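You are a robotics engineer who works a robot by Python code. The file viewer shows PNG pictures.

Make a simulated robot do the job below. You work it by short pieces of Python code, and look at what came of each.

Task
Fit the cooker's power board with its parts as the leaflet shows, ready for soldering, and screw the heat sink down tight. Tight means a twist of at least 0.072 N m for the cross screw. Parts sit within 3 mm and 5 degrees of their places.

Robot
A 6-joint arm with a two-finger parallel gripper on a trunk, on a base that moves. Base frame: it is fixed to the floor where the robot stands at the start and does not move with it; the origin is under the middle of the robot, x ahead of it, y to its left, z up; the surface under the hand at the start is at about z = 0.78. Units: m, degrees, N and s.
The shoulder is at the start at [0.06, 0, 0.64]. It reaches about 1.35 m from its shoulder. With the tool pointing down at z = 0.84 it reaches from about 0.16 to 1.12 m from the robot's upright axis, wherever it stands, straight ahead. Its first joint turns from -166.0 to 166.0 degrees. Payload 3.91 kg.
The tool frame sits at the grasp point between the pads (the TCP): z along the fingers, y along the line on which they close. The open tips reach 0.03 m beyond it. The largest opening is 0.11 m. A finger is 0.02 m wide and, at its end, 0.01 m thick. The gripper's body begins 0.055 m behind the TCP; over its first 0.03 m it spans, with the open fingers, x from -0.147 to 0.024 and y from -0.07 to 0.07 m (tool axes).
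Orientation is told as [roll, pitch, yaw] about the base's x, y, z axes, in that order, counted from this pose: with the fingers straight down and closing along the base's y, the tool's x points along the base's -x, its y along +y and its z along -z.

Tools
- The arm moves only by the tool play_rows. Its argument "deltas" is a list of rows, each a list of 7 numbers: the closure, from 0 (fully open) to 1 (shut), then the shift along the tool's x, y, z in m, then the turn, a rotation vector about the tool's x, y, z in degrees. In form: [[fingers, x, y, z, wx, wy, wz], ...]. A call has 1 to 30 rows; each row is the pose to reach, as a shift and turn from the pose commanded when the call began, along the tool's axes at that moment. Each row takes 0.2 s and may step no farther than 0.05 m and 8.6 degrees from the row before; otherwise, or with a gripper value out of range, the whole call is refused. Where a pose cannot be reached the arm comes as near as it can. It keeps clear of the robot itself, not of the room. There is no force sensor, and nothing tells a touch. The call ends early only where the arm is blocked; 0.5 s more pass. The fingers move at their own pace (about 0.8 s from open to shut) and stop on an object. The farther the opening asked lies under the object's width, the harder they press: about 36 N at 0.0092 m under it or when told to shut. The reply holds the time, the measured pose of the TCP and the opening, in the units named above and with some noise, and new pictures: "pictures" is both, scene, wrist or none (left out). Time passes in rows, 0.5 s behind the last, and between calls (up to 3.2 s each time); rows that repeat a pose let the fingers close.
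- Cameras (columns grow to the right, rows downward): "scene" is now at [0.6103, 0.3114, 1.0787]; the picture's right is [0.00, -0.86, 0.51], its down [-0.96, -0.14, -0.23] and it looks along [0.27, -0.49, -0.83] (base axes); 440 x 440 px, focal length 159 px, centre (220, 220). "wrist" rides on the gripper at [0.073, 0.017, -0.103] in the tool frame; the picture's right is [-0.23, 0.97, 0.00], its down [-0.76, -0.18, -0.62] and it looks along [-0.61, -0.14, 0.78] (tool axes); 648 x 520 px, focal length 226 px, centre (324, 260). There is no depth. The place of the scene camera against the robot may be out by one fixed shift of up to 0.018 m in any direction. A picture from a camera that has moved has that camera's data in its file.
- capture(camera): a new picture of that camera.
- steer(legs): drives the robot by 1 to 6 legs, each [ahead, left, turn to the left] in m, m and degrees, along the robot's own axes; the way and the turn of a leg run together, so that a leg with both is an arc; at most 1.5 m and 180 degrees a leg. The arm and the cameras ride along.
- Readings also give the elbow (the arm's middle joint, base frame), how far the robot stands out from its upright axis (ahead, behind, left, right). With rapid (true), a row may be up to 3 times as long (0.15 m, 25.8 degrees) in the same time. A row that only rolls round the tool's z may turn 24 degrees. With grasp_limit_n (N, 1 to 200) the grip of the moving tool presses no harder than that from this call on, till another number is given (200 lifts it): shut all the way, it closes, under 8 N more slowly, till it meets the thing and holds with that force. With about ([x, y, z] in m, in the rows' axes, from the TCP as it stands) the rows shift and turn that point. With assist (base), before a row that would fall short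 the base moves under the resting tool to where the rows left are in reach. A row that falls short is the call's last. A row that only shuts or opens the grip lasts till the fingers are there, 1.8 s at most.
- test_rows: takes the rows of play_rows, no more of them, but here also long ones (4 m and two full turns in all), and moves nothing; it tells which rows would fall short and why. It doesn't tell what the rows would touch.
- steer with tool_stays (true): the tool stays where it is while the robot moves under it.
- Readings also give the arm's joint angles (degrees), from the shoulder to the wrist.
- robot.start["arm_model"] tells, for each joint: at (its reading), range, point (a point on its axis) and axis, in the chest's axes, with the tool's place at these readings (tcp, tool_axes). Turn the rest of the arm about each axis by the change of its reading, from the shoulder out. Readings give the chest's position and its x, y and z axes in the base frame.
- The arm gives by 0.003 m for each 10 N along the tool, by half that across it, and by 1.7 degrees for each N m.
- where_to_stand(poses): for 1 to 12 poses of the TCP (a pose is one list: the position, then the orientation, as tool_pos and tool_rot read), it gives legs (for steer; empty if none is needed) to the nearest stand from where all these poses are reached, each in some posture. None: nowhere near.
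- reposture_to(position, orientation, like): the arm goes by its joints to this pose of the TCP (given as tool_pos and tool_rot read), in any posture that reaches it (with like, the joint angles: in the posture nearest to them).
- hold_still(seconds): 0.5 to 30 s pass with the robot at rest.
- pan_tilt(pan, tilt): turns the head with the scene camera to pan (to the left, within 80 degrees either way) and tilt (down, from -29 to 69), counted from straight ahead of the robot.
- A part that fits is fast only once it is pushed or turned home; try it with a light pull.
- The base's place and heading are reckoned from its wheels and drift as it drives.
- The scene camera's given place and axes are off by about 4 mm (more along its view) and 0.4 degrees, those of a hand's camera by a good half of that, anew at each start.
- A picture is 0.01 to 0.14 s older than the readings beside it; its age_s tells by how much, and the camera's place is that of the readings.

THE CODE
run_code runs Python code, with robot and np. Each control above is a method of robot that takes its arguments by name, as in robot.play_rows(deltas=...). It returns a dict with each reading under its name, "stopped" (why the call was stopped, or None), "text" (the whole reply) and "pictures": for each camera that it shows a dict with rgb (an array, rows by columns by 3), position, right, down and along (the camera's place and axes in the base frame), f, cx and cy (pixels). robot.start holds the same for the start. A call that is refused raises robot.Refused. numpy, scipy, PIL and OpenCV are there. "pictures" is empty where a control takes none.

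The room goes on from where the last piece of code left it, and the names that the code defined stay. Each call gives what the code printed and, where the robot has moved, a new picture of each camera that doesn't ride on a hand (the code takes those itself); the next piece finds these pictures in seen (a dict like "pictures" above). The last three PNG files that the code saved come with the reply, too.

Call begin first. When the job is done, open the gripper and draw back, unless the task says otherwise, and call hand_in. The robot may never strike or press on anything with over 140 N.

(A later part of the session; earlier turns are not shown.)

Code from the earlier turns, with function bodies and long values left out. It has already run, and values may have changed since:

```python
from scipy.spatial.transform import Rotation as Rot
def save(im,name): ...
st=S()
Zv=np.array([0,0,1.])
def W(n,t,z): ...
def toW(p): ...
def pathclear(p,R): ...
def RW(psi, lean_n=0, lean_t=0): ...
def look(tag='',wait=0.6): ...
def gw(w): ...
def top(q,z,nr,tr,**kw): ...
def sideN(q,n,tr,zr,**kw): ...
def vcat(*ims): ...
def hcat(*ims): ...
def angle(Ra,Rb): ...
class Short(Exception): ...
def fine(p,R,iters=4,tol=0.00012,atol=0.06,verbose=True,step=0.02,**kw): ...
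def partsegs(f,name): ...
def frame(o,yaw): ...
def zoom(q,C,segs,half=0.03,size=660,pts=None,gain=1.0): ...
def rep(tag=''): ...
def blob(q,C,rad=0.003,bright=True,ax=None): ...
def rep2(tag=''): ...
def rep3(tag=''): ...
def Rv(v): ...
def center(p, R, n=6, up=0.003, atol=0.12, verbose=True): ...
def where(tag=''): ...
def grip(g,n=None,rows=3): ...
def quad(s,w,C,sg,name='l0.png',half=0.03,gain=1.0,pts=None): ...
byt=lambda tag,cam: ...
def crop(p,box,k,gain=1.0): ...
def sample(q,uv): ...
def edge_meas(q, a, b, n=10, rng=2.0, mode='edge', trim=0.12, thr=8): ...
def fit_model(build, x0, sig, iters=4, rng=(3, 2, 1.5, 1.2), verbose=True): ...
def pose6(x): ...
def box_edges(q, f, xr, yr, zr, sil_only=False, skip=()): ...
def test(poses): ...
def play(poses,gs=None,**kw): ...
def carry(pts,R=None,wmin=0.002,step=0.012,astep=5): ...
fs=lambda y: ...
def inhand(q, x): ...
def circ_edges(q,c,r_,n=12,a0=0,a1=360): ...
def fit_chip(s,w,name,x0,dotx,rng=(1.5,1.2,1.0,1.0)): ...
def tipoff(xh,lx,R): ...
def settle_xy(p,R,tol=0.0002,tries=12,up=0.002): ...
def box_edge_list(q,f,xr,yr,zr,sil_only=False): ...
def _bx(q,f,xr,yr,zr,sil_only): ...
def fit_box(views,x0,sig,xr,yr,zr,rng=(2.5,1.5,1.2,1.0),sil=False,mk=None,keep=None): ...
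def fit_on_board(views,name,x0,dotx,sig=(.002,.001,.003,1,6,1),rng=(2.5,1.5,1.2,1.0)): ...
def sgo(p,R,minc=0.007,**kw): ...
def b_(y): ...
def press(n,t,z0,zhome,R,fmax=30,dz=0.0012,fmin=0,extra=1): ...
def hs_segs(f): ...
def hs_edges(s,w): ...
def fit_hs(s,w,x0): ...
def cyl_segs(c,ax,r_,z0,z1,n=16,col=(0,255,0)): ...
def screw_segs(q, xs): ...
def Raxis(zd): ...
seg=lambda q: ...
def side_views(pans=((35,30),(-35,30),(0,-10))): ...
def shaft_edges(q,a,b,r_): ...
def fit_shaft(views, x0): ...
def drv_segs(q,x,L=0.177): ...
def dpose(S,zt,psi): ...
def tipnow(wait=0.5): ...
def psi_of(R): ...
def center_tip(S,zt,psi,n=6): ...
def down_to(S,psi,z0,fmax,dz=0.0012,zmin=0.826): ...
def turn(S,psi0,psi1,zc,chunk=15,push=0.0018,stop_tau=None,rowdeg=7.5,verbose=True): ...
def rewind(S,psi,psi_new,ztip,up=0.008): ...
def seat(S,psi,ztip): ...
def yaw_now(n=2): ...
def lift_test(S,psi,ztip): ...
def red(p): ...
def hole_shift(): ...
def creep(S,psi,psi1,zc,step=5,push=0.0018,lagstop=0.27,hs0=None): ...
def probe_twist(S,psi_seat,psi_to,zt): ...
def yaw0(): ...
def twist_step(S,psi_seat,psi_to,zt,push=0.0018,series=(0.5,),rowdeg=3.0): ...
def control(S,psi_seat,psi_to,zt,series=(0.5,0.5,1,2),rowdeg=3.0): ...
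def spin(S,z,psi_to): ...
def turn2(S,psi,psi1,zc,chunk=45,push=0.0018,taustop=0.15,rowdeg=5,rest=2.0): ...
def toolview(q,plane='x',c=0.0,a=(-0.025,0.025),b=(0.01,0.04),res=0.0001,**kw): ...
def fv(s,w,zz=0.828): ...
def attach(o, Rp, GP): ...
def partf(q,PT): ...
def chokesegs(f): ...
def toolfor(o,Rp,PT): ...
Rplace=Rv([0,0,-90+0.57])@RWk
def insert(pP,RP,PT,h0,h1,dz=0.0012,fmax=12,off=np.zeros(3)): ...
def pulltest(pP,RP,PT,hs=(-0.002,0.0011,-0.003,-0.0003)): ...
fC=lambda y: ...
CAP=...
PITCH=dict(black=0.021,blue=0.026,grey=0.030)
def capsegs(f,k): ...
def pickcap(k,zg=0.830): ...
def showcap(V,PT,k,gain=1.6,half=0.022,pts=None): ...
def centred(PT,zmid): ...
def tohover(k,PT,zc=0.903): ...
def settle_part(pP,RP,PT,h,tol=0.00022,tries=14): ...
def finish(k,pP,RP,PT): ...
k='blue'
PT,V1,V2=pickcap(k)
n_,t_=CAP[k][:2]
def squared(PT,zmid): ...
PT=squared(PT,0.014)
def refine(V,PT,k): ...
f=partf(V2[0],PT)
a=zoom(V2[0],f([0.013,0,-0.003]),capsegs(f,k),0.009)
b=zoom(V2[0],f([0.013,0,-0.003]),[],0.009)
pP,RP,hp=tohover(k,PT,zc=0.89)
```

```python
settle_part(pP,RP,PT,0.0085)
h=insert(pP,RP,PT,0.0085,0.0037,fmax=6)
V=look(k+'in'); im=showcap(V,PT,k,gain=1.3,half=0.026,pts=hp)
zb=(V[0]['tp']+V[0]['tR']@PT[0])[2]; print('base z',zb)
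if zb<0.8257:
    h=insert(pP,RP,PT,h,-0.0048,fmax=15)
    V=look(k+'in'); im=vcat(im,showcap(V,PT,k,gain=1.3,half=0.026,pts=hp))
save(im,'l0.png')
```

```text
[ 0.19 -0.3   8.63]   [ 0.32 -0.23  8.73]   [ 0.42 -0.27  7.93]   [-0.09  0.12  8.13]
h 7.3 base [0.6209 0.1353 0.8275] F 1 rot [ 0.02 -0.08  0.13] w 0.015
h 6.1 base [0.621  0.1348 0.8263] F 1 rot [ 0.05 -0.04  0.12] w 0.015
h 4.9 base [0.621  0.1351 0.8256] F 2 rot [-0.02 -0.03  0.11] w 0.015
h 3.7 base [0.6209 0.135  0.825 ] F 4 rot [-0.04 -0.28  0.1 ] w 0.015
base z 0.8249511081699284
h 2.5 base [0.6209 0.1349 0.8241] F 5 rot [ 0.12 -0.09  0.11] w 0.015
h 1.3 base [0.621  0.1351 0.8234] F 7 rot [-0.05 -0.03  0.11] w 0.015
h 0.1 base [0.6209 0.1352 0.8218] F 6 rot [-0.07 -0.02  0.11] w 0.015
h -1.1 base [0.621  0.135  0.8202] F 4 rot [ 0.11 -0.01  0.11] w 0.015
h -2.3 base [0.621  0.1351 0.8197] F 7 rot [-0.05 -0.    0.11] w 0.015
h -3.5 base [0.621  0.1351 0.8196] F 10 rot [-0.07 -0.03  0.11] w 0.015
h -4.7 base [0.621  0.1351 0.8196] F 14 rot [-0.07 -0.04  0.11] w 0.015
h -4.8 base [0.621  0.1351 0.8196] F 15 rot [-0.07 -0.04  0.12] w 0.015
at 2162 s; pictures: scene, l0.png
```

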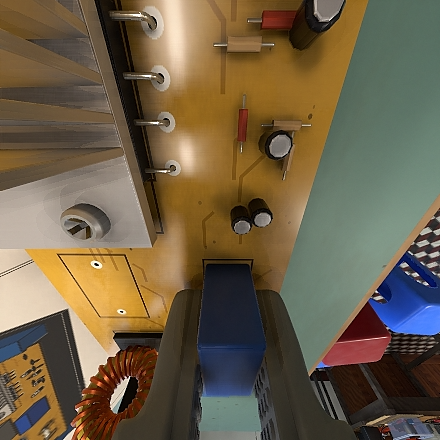

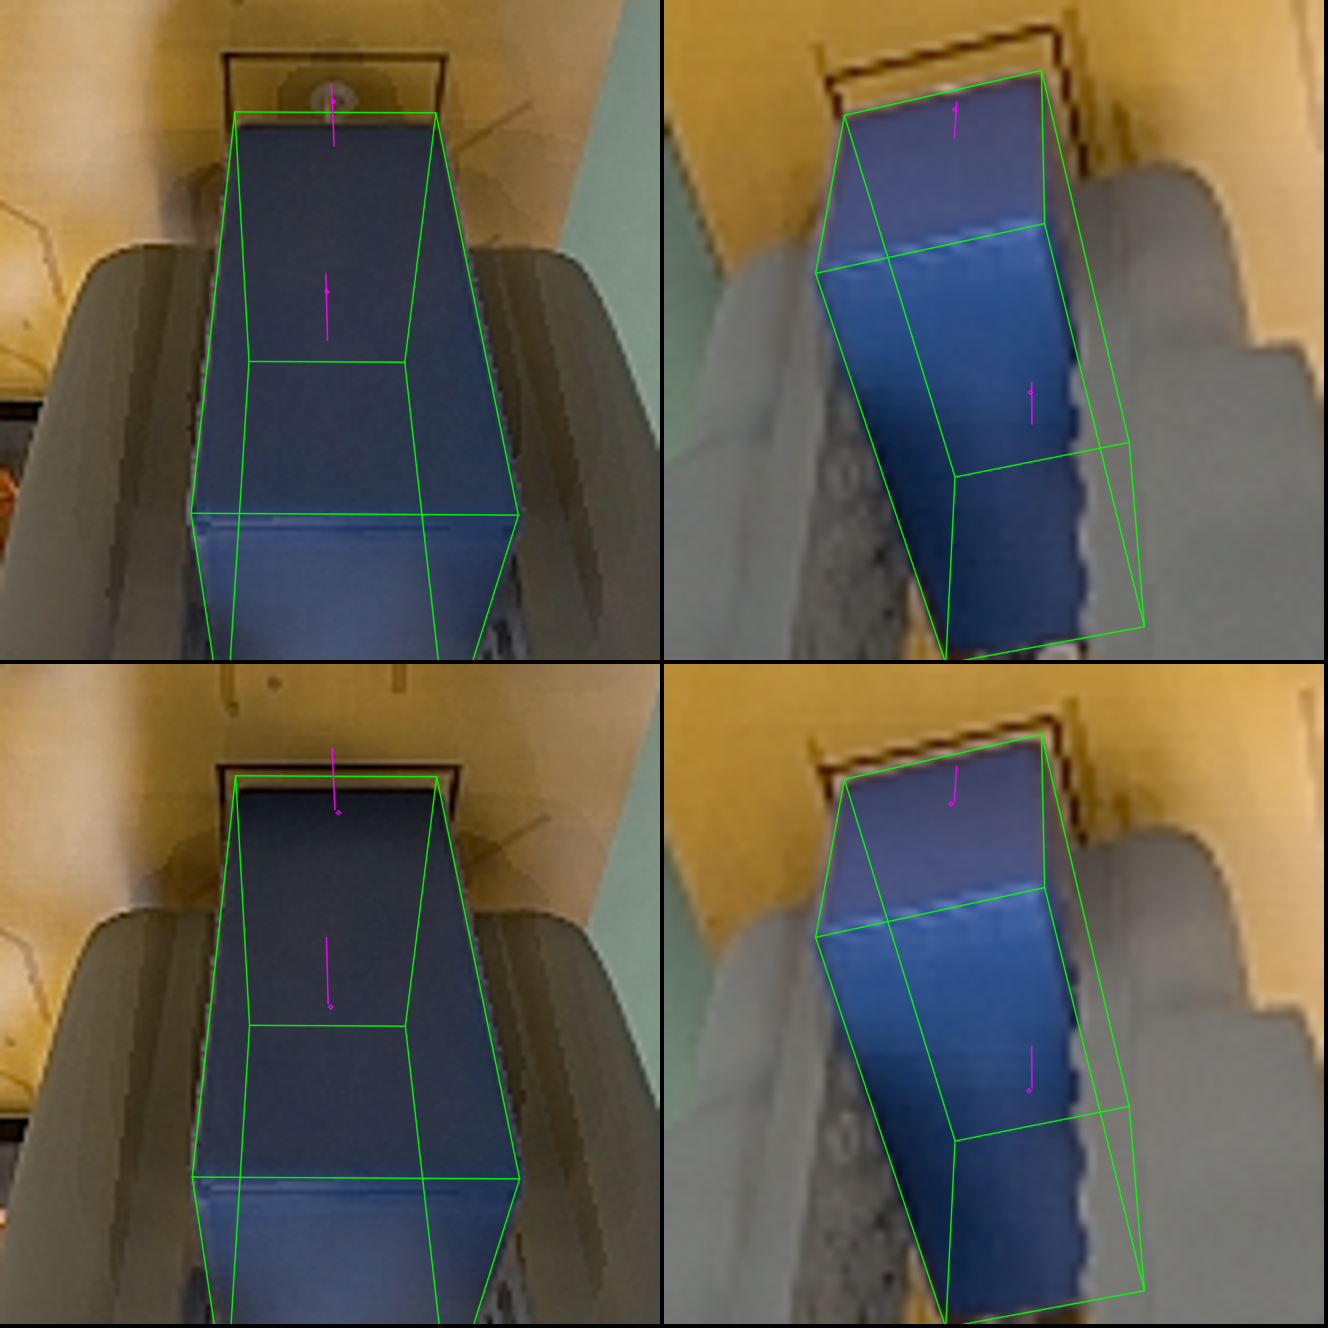

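```python
finish(k,pP-Zv*0.0004,RP,(PT[0]+RP.T@(Zv*0.0004),PT[1]))
k='grey'
PT,V1,V2=pickcap(k,zg=0.832)
PT=squared(PT,0.017); print(PT)
save(vcat(showcap(V1,PT,k,half=0.028),showcap(V2,PT,k,half=0.028)),'l0.png')
n_,t_=CAP[k][:2]
f=partf(V2[0],PT); a=zoom(V2[0],f([0.015,0,-0.003]),capsegs(f,k),0.012,size=480); 
save(hcat(a,*[top(q,0.794,(n_-0.024,n_+0.024),(t_-0.018,t_+0.018),marks=[(t_,n_+a*PITCH[k]/2) for a in (-1,1)]) for q in V2]),'l1.png')
```

```text
h -2.0 base [0.621  0.1351 0.82  ] F 7
h 1.1 base [0.6209 0.1351 0.82  ] F -4
h -3.0 base [0.621  0.1352 0.82  ] F 10
h -0.3 base [0.6209 0.1351 0.82  ] F 1
  bias [-0.17  0.51 -0.39] [ 0.19 -0.07  0.17] sd [0.3  0.19 0.17] [0.05 0.13 0.02]
  final [0.1  0.01 0.86] [-0.21  0.17 -0.06] tries 10
 true [ 0.642  -0.1434  0.832 ] err [ 0.23 -0.24 -0.04] rot [-0.21  0.17 -0.07] w 0.034
width 0.0213 None
 true [ 0.642  -0.1438  0.832 ] err [ 0.21 -0.61  0.01] rot [-0.21 -0.1  -0.07] w 0.0213
 at [ 0.642 -0.144  0.844] w 0.0213
 at [ 0.642 -0.144  0.866] w 0.0213
(array([0.0003, 0.    , 0.038 ]), array([[-1.    ,  0.    , -0.0017],
       [ 0.    ,  1.    ,  0.    ],
       [ 0.0017,  0.    , -1.    ]]))
at 2210 s; pictures: scene, l2.png, l0.png, l1.png
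```

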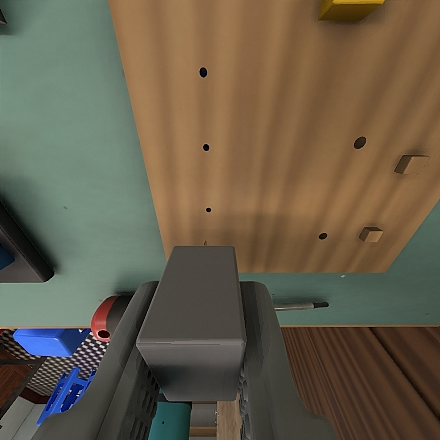

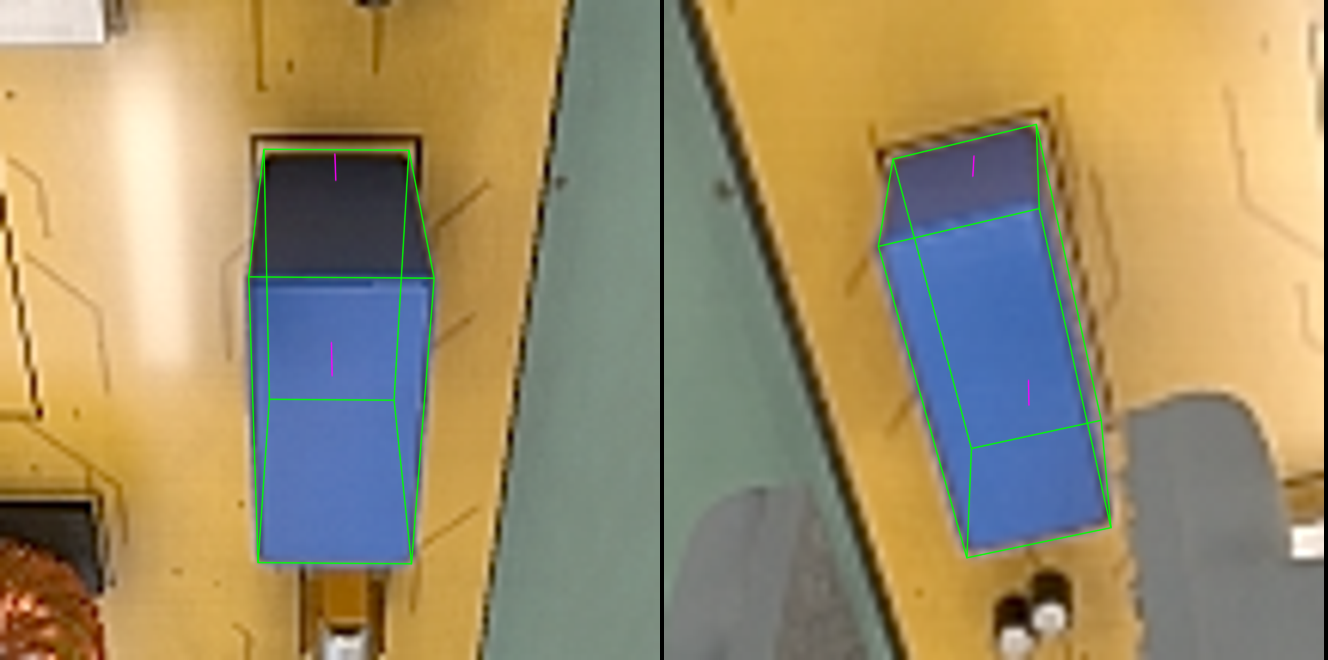

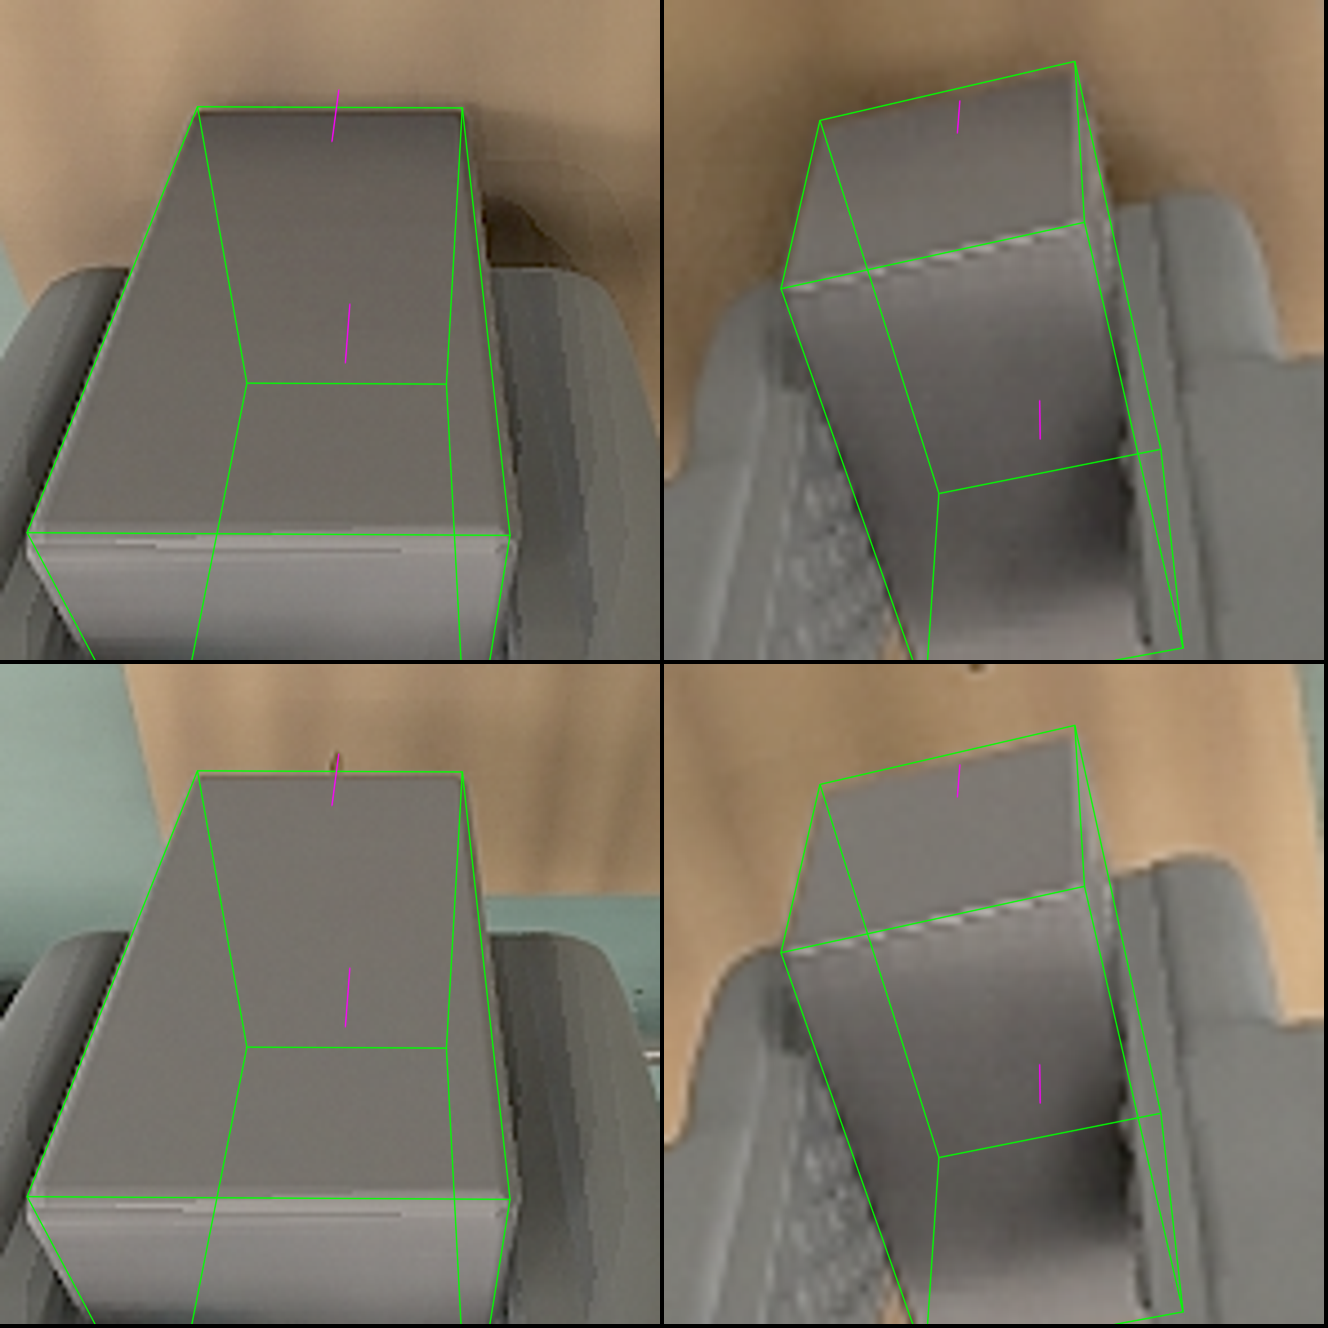

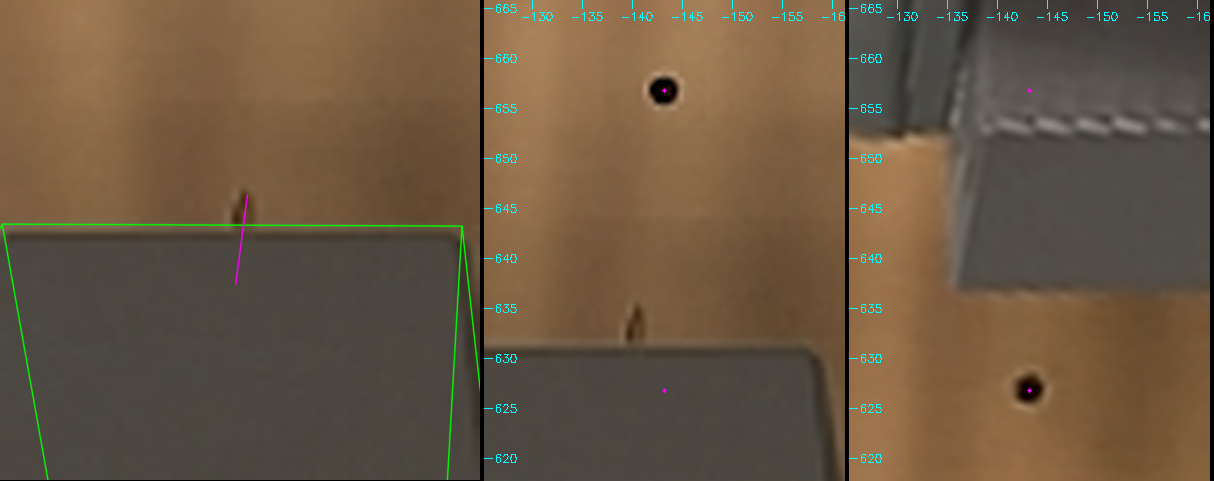

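```python
pP,RP,hp=tohover(k,PT,zc=0.907)
```

```text
[0.6688 0.1354 0.858 ] 0.09861320511500946 (np.float64(0.0268342666651038), np.float64(0.8279915667840186))
 at [ 0.642 -0.144  0.884] w 0.0213
 at [ 0.601 -0.147  0.886] w 0.0213
 at [ 0.586 -0.099  0.889] w 0.0213
 at [0.585 0.136 0.889] w 0.0213
 at [0.587 0.135 0.905] w 0.0213
 at [0.67  0.134 0.905] w 0.0213
  bias [ 0.81 -0.53 -1.03] [-0.31  0.15 -0.15] sd [0.35 0.08 0.14] [0.16 0.08 0.03]
  final [0.3  0.39 0.37] [-0.04  0.01  0.1 ] tries 10
legs [0.6688 0.151  0.8264] [0.6691 0.121  0.8264] holes [0.6686 0.1506 0.8199] [0.6689 0.1206 0.8199]
at 2252 s; pictures: scene, l0.png
```

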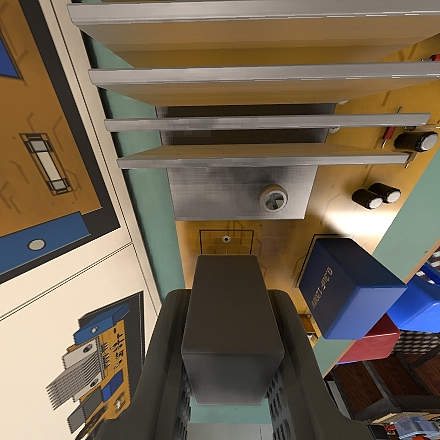

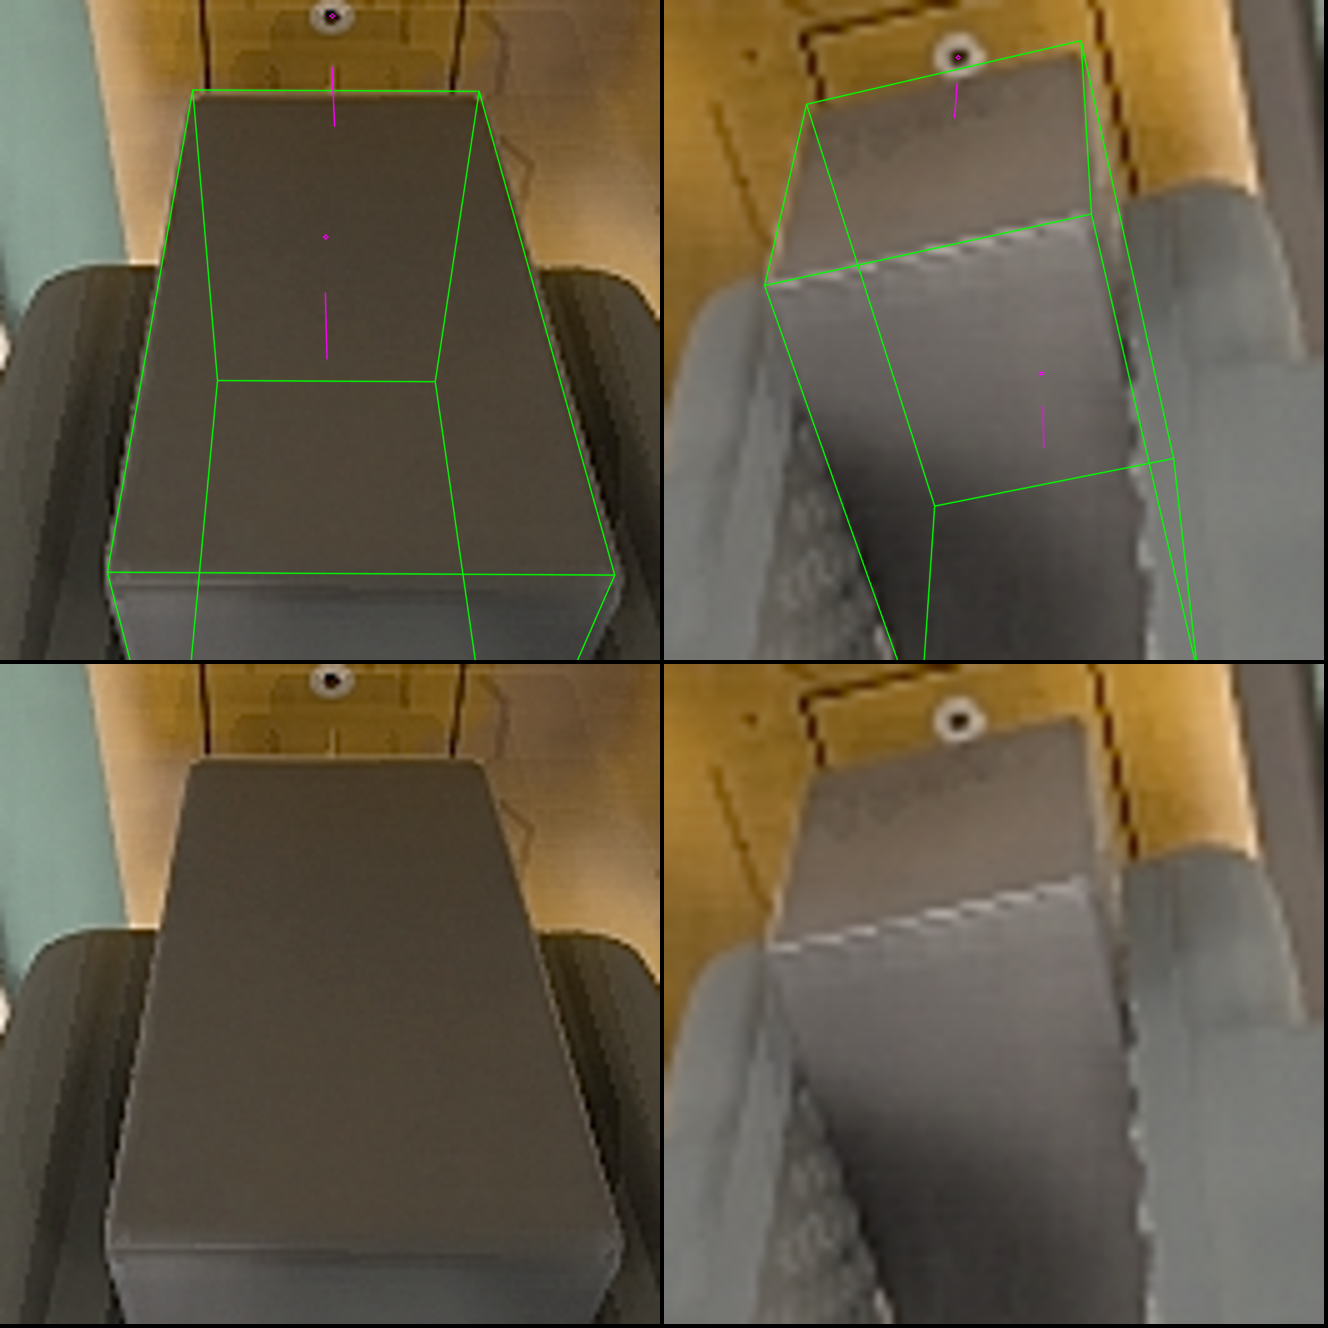

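```python
settle_part(pP,RP,PT,0.0085)
h=insert(pP,RP,PT,0.0085,0.0037,fmax=7)
V=look(k+'in'); im=showcap(V,PT,k,gain=1.3,half=0.026,pts=hp)
zb=(V[0]['tp']+V[0]['tR']@PT[0])[2]; print('base z',zb)
if zb<0.8257:
    h=insert(pP,RP,PT,h,-0.0048,fmax=15)
    V=look(k+'in'); im=vcat(im,showcap(V,PT,k,gain=1.3,half=0.026,pts=hp))
save(im,'l0.png')
```

```text
[0.3  0.36 9.27]   [-0.55  0.34  9.27]   [-0.34  0.37  9.07]   [-0.05 -0.05  8.67]
h 7.3 base [0.6689 0.1354 0.8278] F 2 rot [-0.03 -0.02  0.08] w 0.0213
h 6.1 base [0.6689 0.1359 0.8266] F 2 rot [-0.04  0.02  0.08] w 0.0213
h 4.9 base [0.669  0.1357 0.8256] F 2 rot [-0.12  0.04  0.06] w 0.0213
h 3.7 base [0.6689 0.1359 0.8249] F 4 rot [0.03 0.02 0.06] w 0.0213
base z 0.8249439409434257
h 2.5 base [0.669  0.1358 0.8241] F 5 rot [0.04 0.03 0.06] w 0.0213
h 1.3 base [0.669  0.1358 0.8237] F 8 rot [0.06 0.03 0.06] w 0.0213
h 0.1 base [0.669  0.1361 0.822 ] F 6 rot [-0.09  0.05  0.06] w 0.0213
h -1.1 base [0.6689 0.1361 0.8214] F 8 rot [0.02 0.04 0.07] w 0.0213
h -2.3 base [0.669  0.1359 0.8199] F 7 rot [0.03 0.05 0.07] w 0.0213
h -3.5 base [0.669  0.1359 0.8198] F 11 rot [-0.05  0.04  0.06] w 0.0213
h -4.7 base [0.669  0.1359 0.8197] F 15 rot [0.12 0.02 0.07] w 0.0213
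h -4.8 base [0.669  0.1359 0.8196] F 15 rot [0.14 0.03 0.07] w 0.0213
at 2271 s; pictures: scene, l0.png
```

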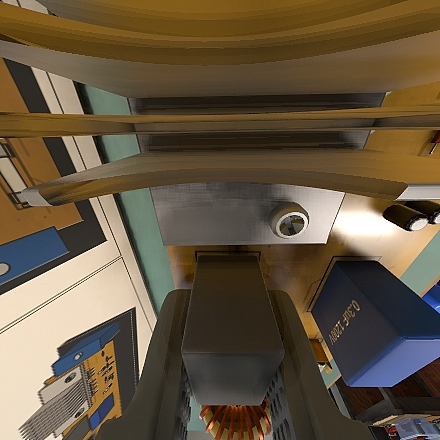

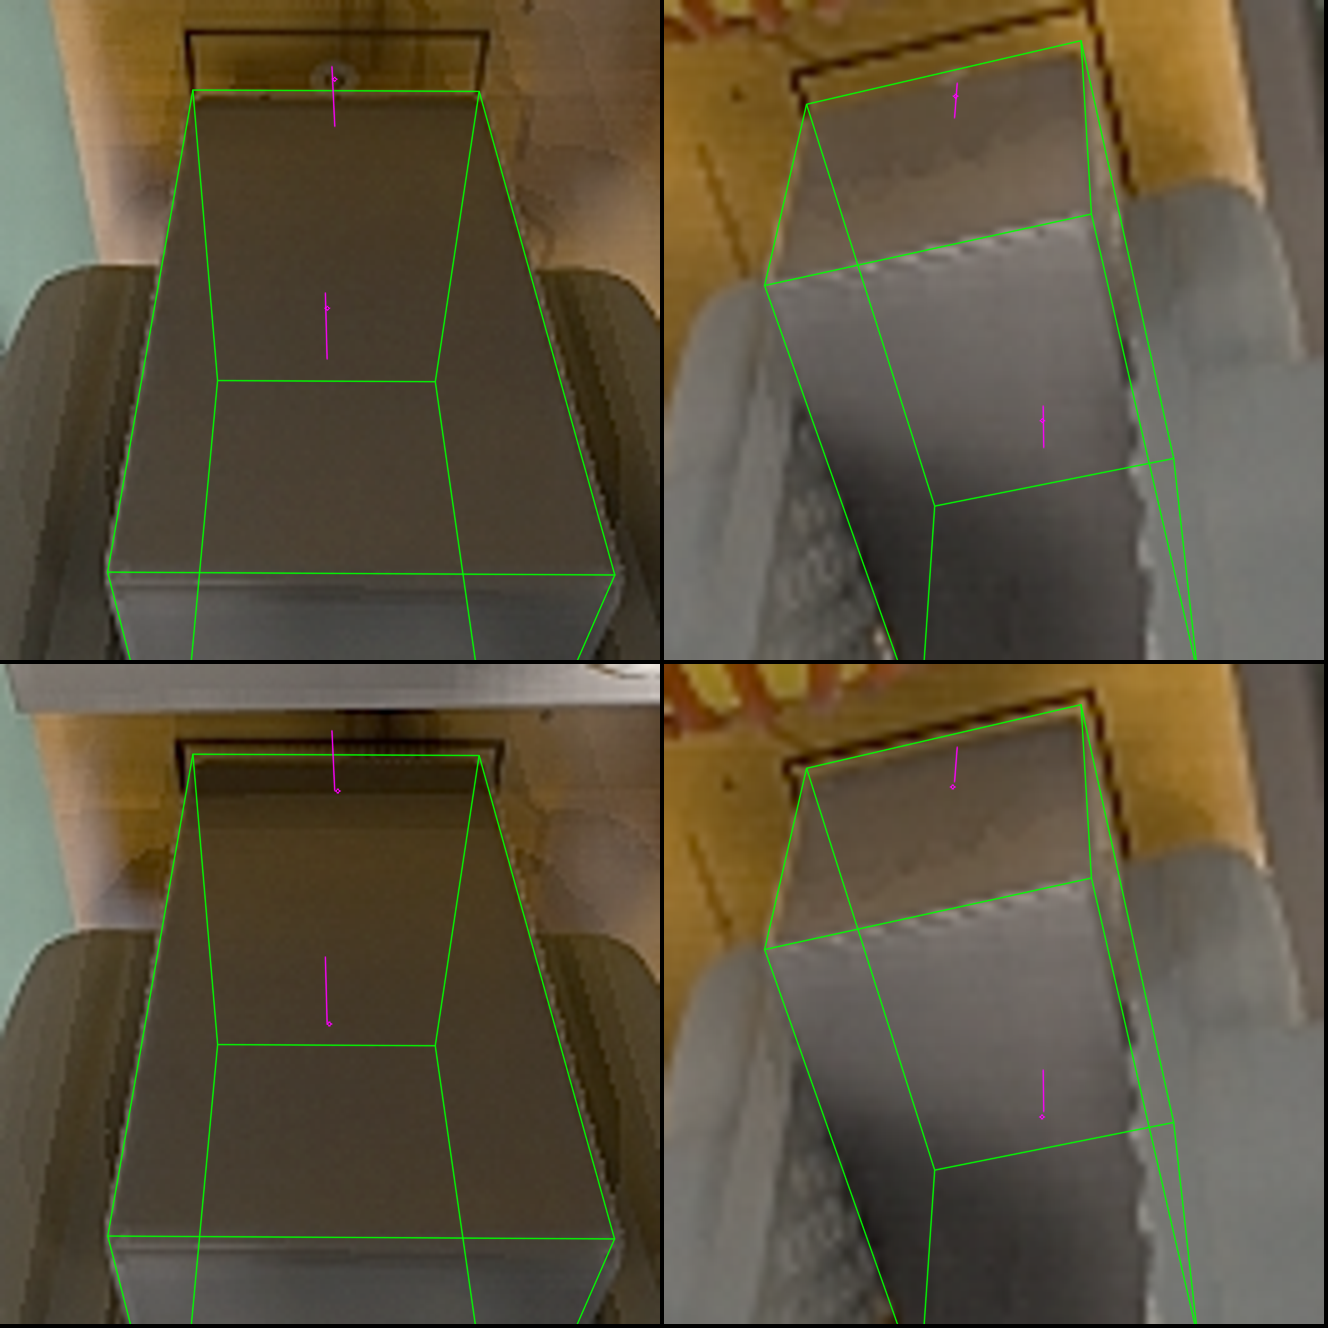

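```python
pP2=pP-Zv*0.0003; PT2=(PT[0]+RP.T@(Zv*0.0003),PT[1])
pulltest(pP2,RP,PT2)
T_=CAP[k][4]
play([(st.p,st.R)]*4,[gw(T_+0.005),gw(T_+0.009),gw(T_+0.009),gw(T_+0.009)])
sgo(pP+Zv*0.058,RP,step=0.008)
V=look('greydone'); o=pP+RP@PT[0]; fC=lambda y:o+Rplace@np.asarray(y,float)
save(hcat(*[zoom(q,fC([0,0,0.01]),capsegs(fC,k),0.035,gain=1.3) for q in V]),'l0.png')
sgo(W(0.59,0.135,0.92),RP); sgo(W(0.59,0.13,0.92),RW(0,-25),g=gw(0.10))
sgo(W(0.61,0.13,0.92),RW(0,-25))
FA=look('final')
save(crop(FA[0],(0,60,440,380),3),'l1.png')
save(crop(FA[1],(100,0,560,300),3),'l2.png')
```

```text
h -2.0 base [0.6689 0.1359 0.8199] F 6
h 1.1 base [0.6689 0.1359 0.82  ] F -4
h -3.0 base [0.669  0.1358 0.8199] F 10
h -0.3 base [0.6689 0.1358 0.8199] F 1
at 2286 s; pictures: scene, l0.png, l1.png, l2.png
```

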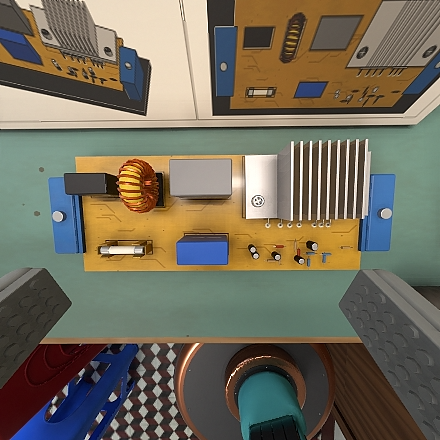

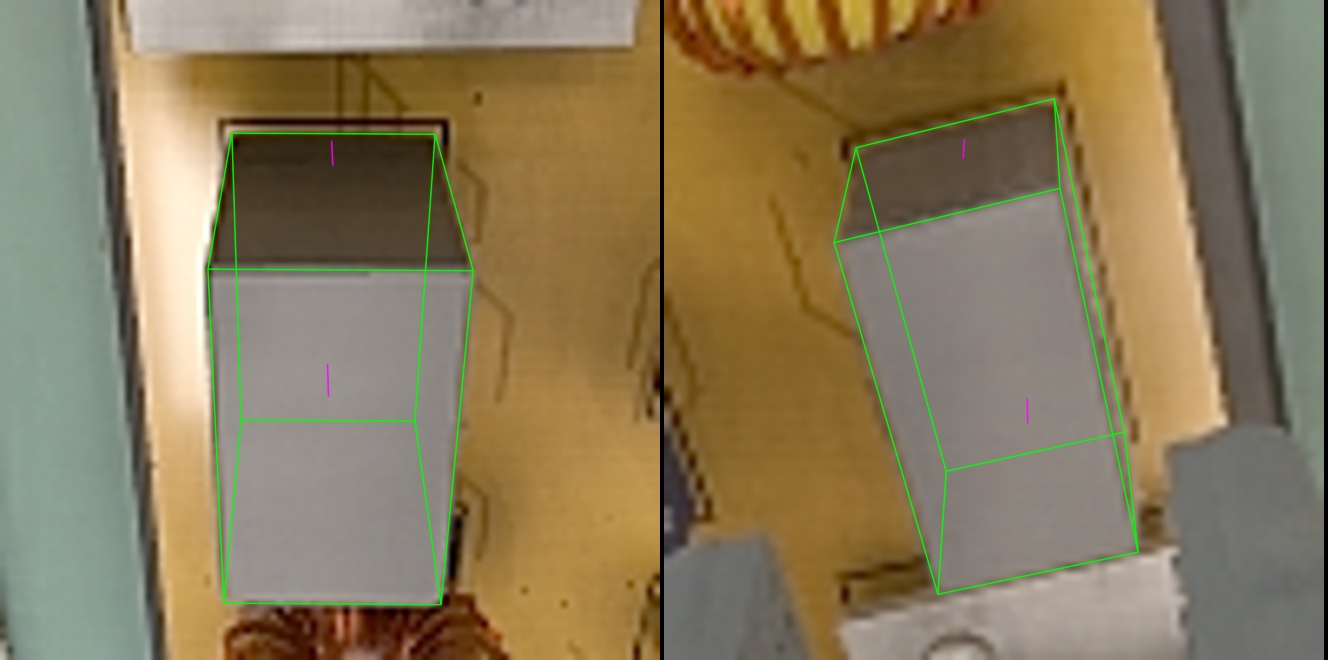

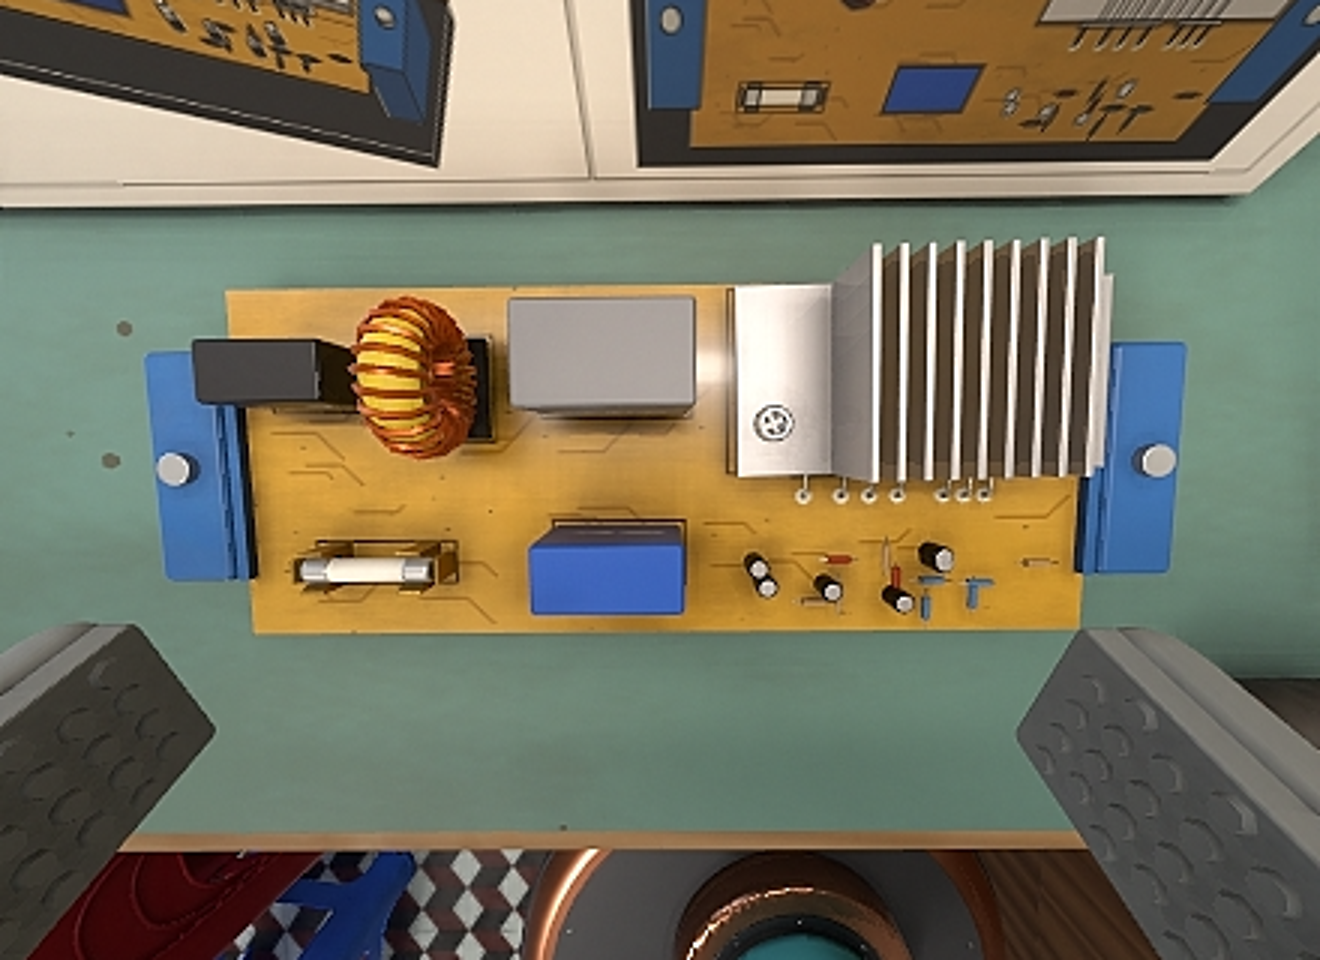

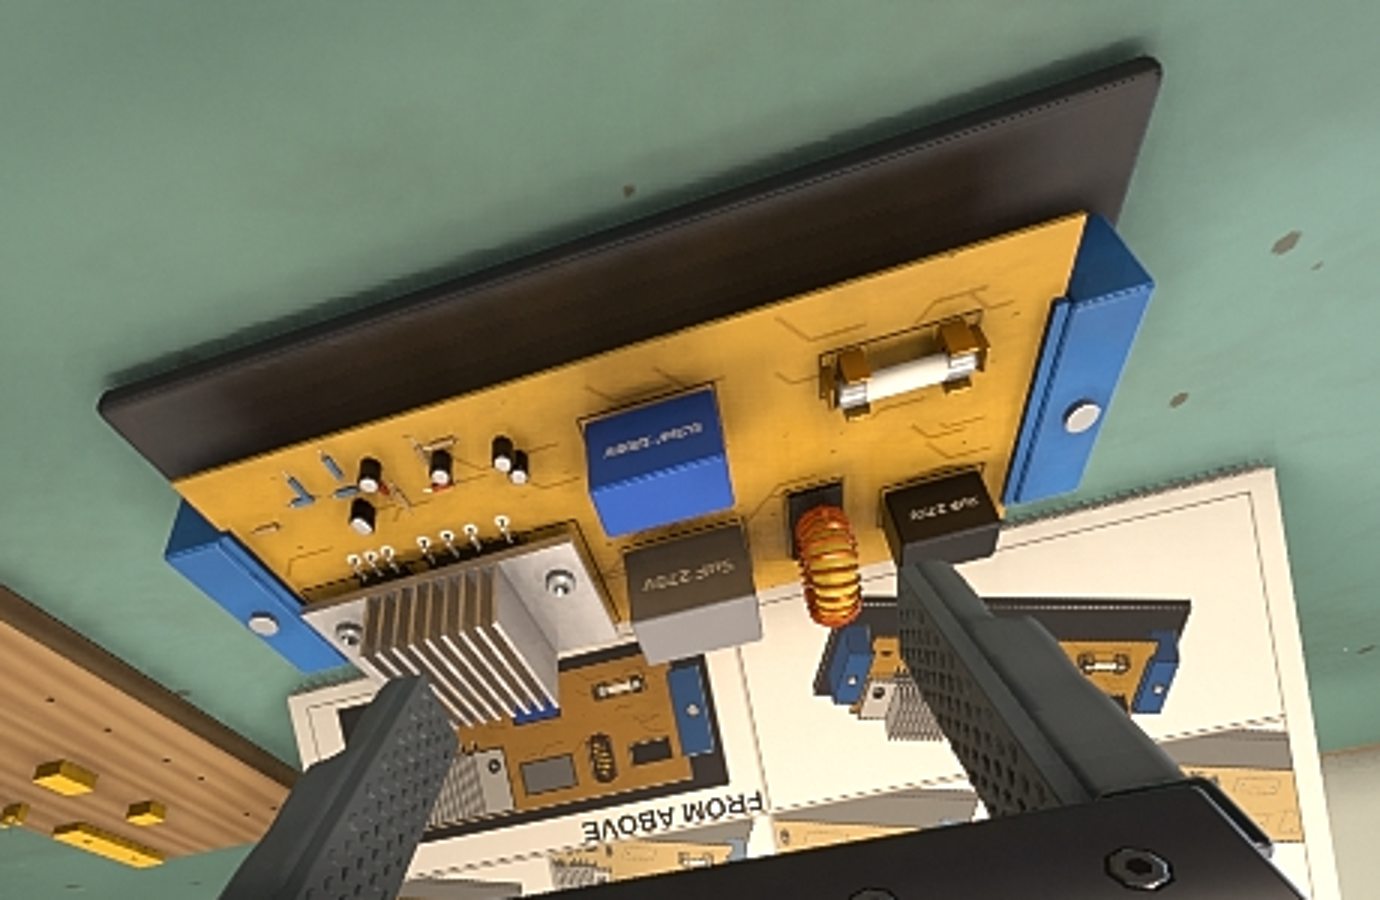

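```python
out=[]
for t_ in (0.015,0.105,0.19):
    p_=W(0.545,t_,0.86); R_=RW(0,-55); print(pathclear(p_,R_)); 
    if t_==0.015: sgo(W(0.55,t_,0.92),RW(0,-25))
    sgo(p_,R_); out.append(look('finalside'))
a=sideN(out[1][0],0.6552,(0.082,0.112),(0.818,0.84),res=0.00005,gain=1.2); b=sideN(out[0][0],0.6559,(0.010,0.040),(0.818,0.84),res=0.00005,gain=1.2)
c=sideN(out[1][1],0.6552,(0.082,0.112),(0.818,0.84),res=0.00005,gain=1.2); d=sideN(out[0][1],0.6559,(0.010,0.040),(0.818,0.84),res=0.00005,gain=1.2)
save(vcat(hcat(a,b),hcat(c,d)),'l0.png')
save(hcat(*[crop(v[1],(150,20,520,260),2.4,1.2) for v in out[:0:-1]]),'l1.png')
sgo(W(0.53,0.10,0.95),RW(0,-30)); sgo(W(0.60,-0.16,0.97),RW(0,-25),g=0.0)
FB=look('finaltray'); save(crop(FB[0],(0,0,440,440),2),'l2.png')
```

```text
[0.1309 0.8346]
[0.154  0.8346]
[0.154  0.8346]
at 2301 s; pictures: scene, l0.png, l1.png, l2.png
```

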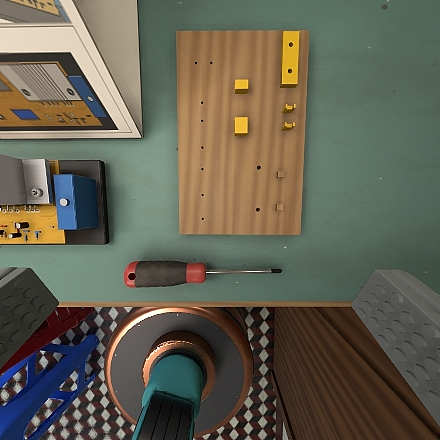

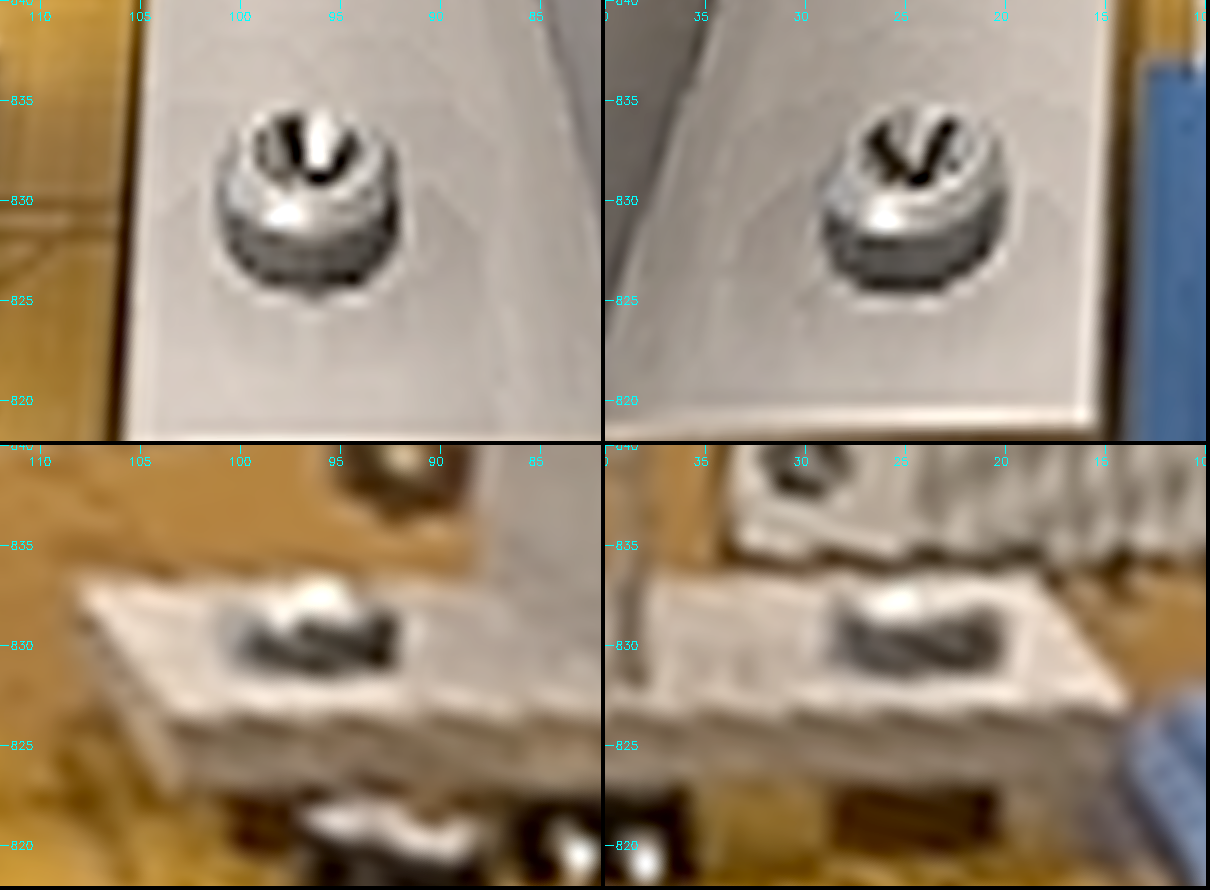

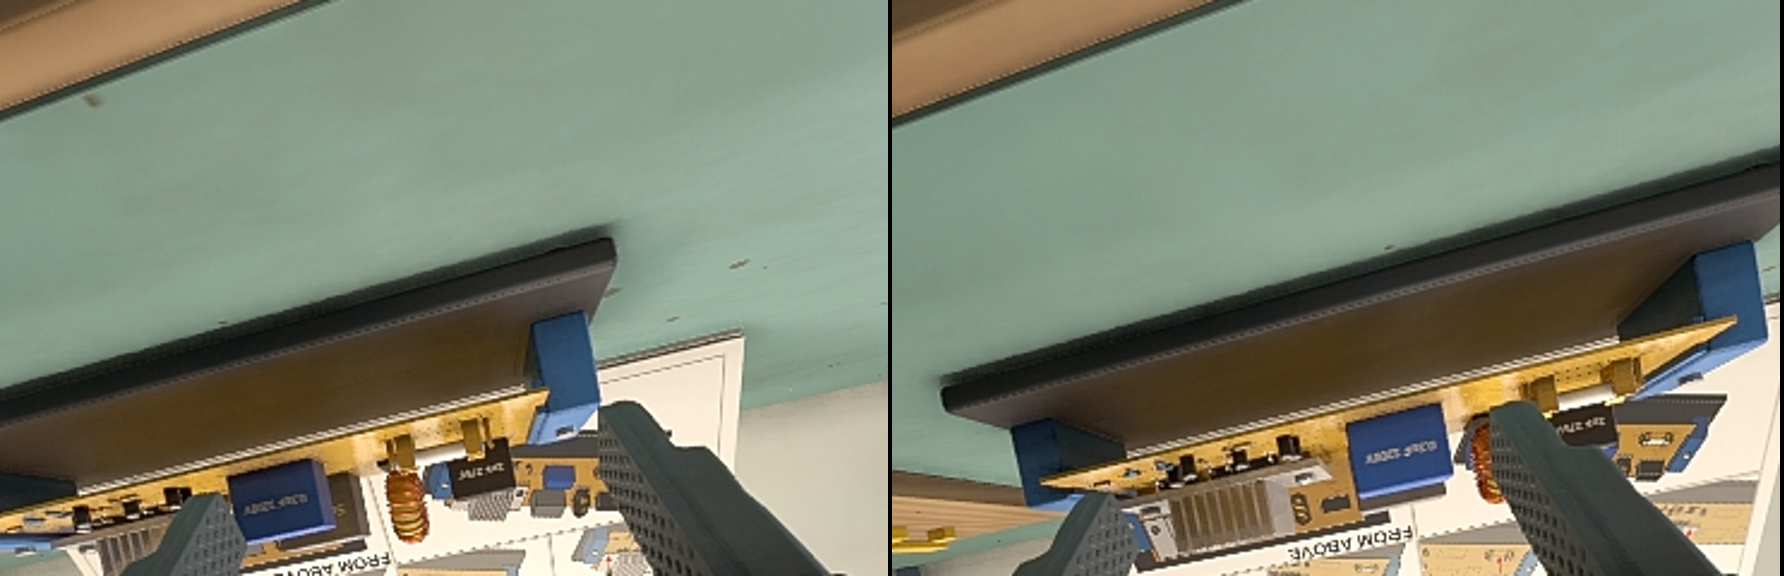

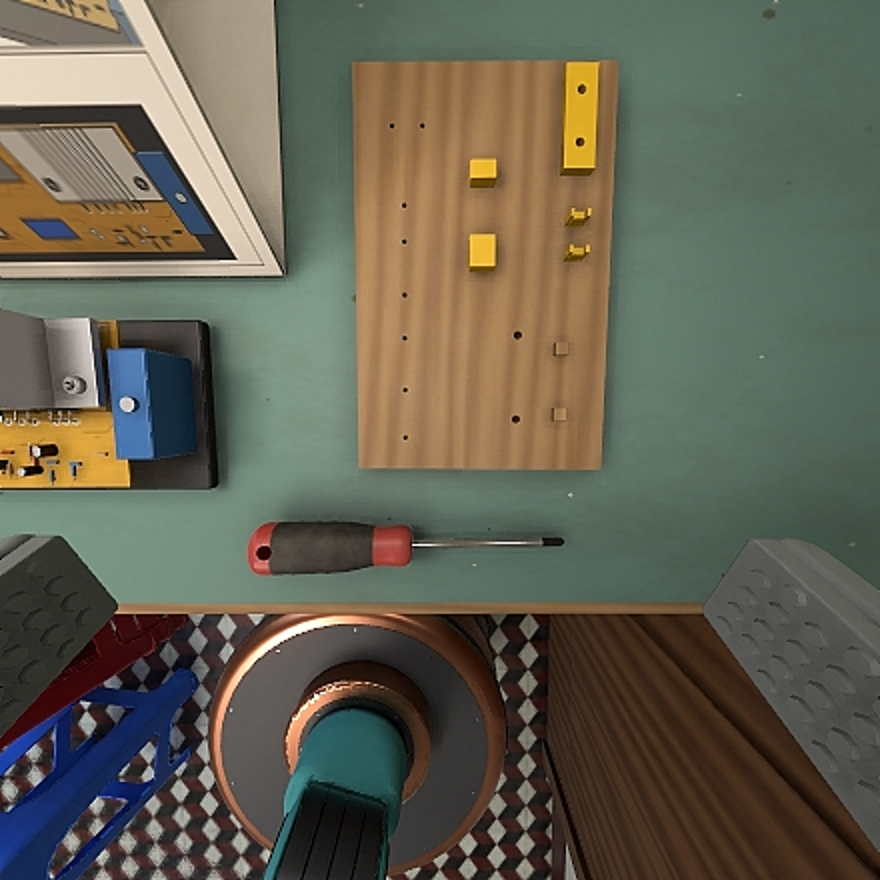

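```python
sgo(W(0.52,0.08,1.02),RW(0,-35),g=0.0)
r=robot.hold_still(seconds=2); print(r['width'],toW(np.array(r['tool_pos'])))
FZ=look('end'); save(crop(FZ[0],(40,80,400,340),3.5),'l0.png')
```

```text
0.1099 [0.5194 0.0798 1.0191]
at 2307 s; pictures: scene, l0.png
```

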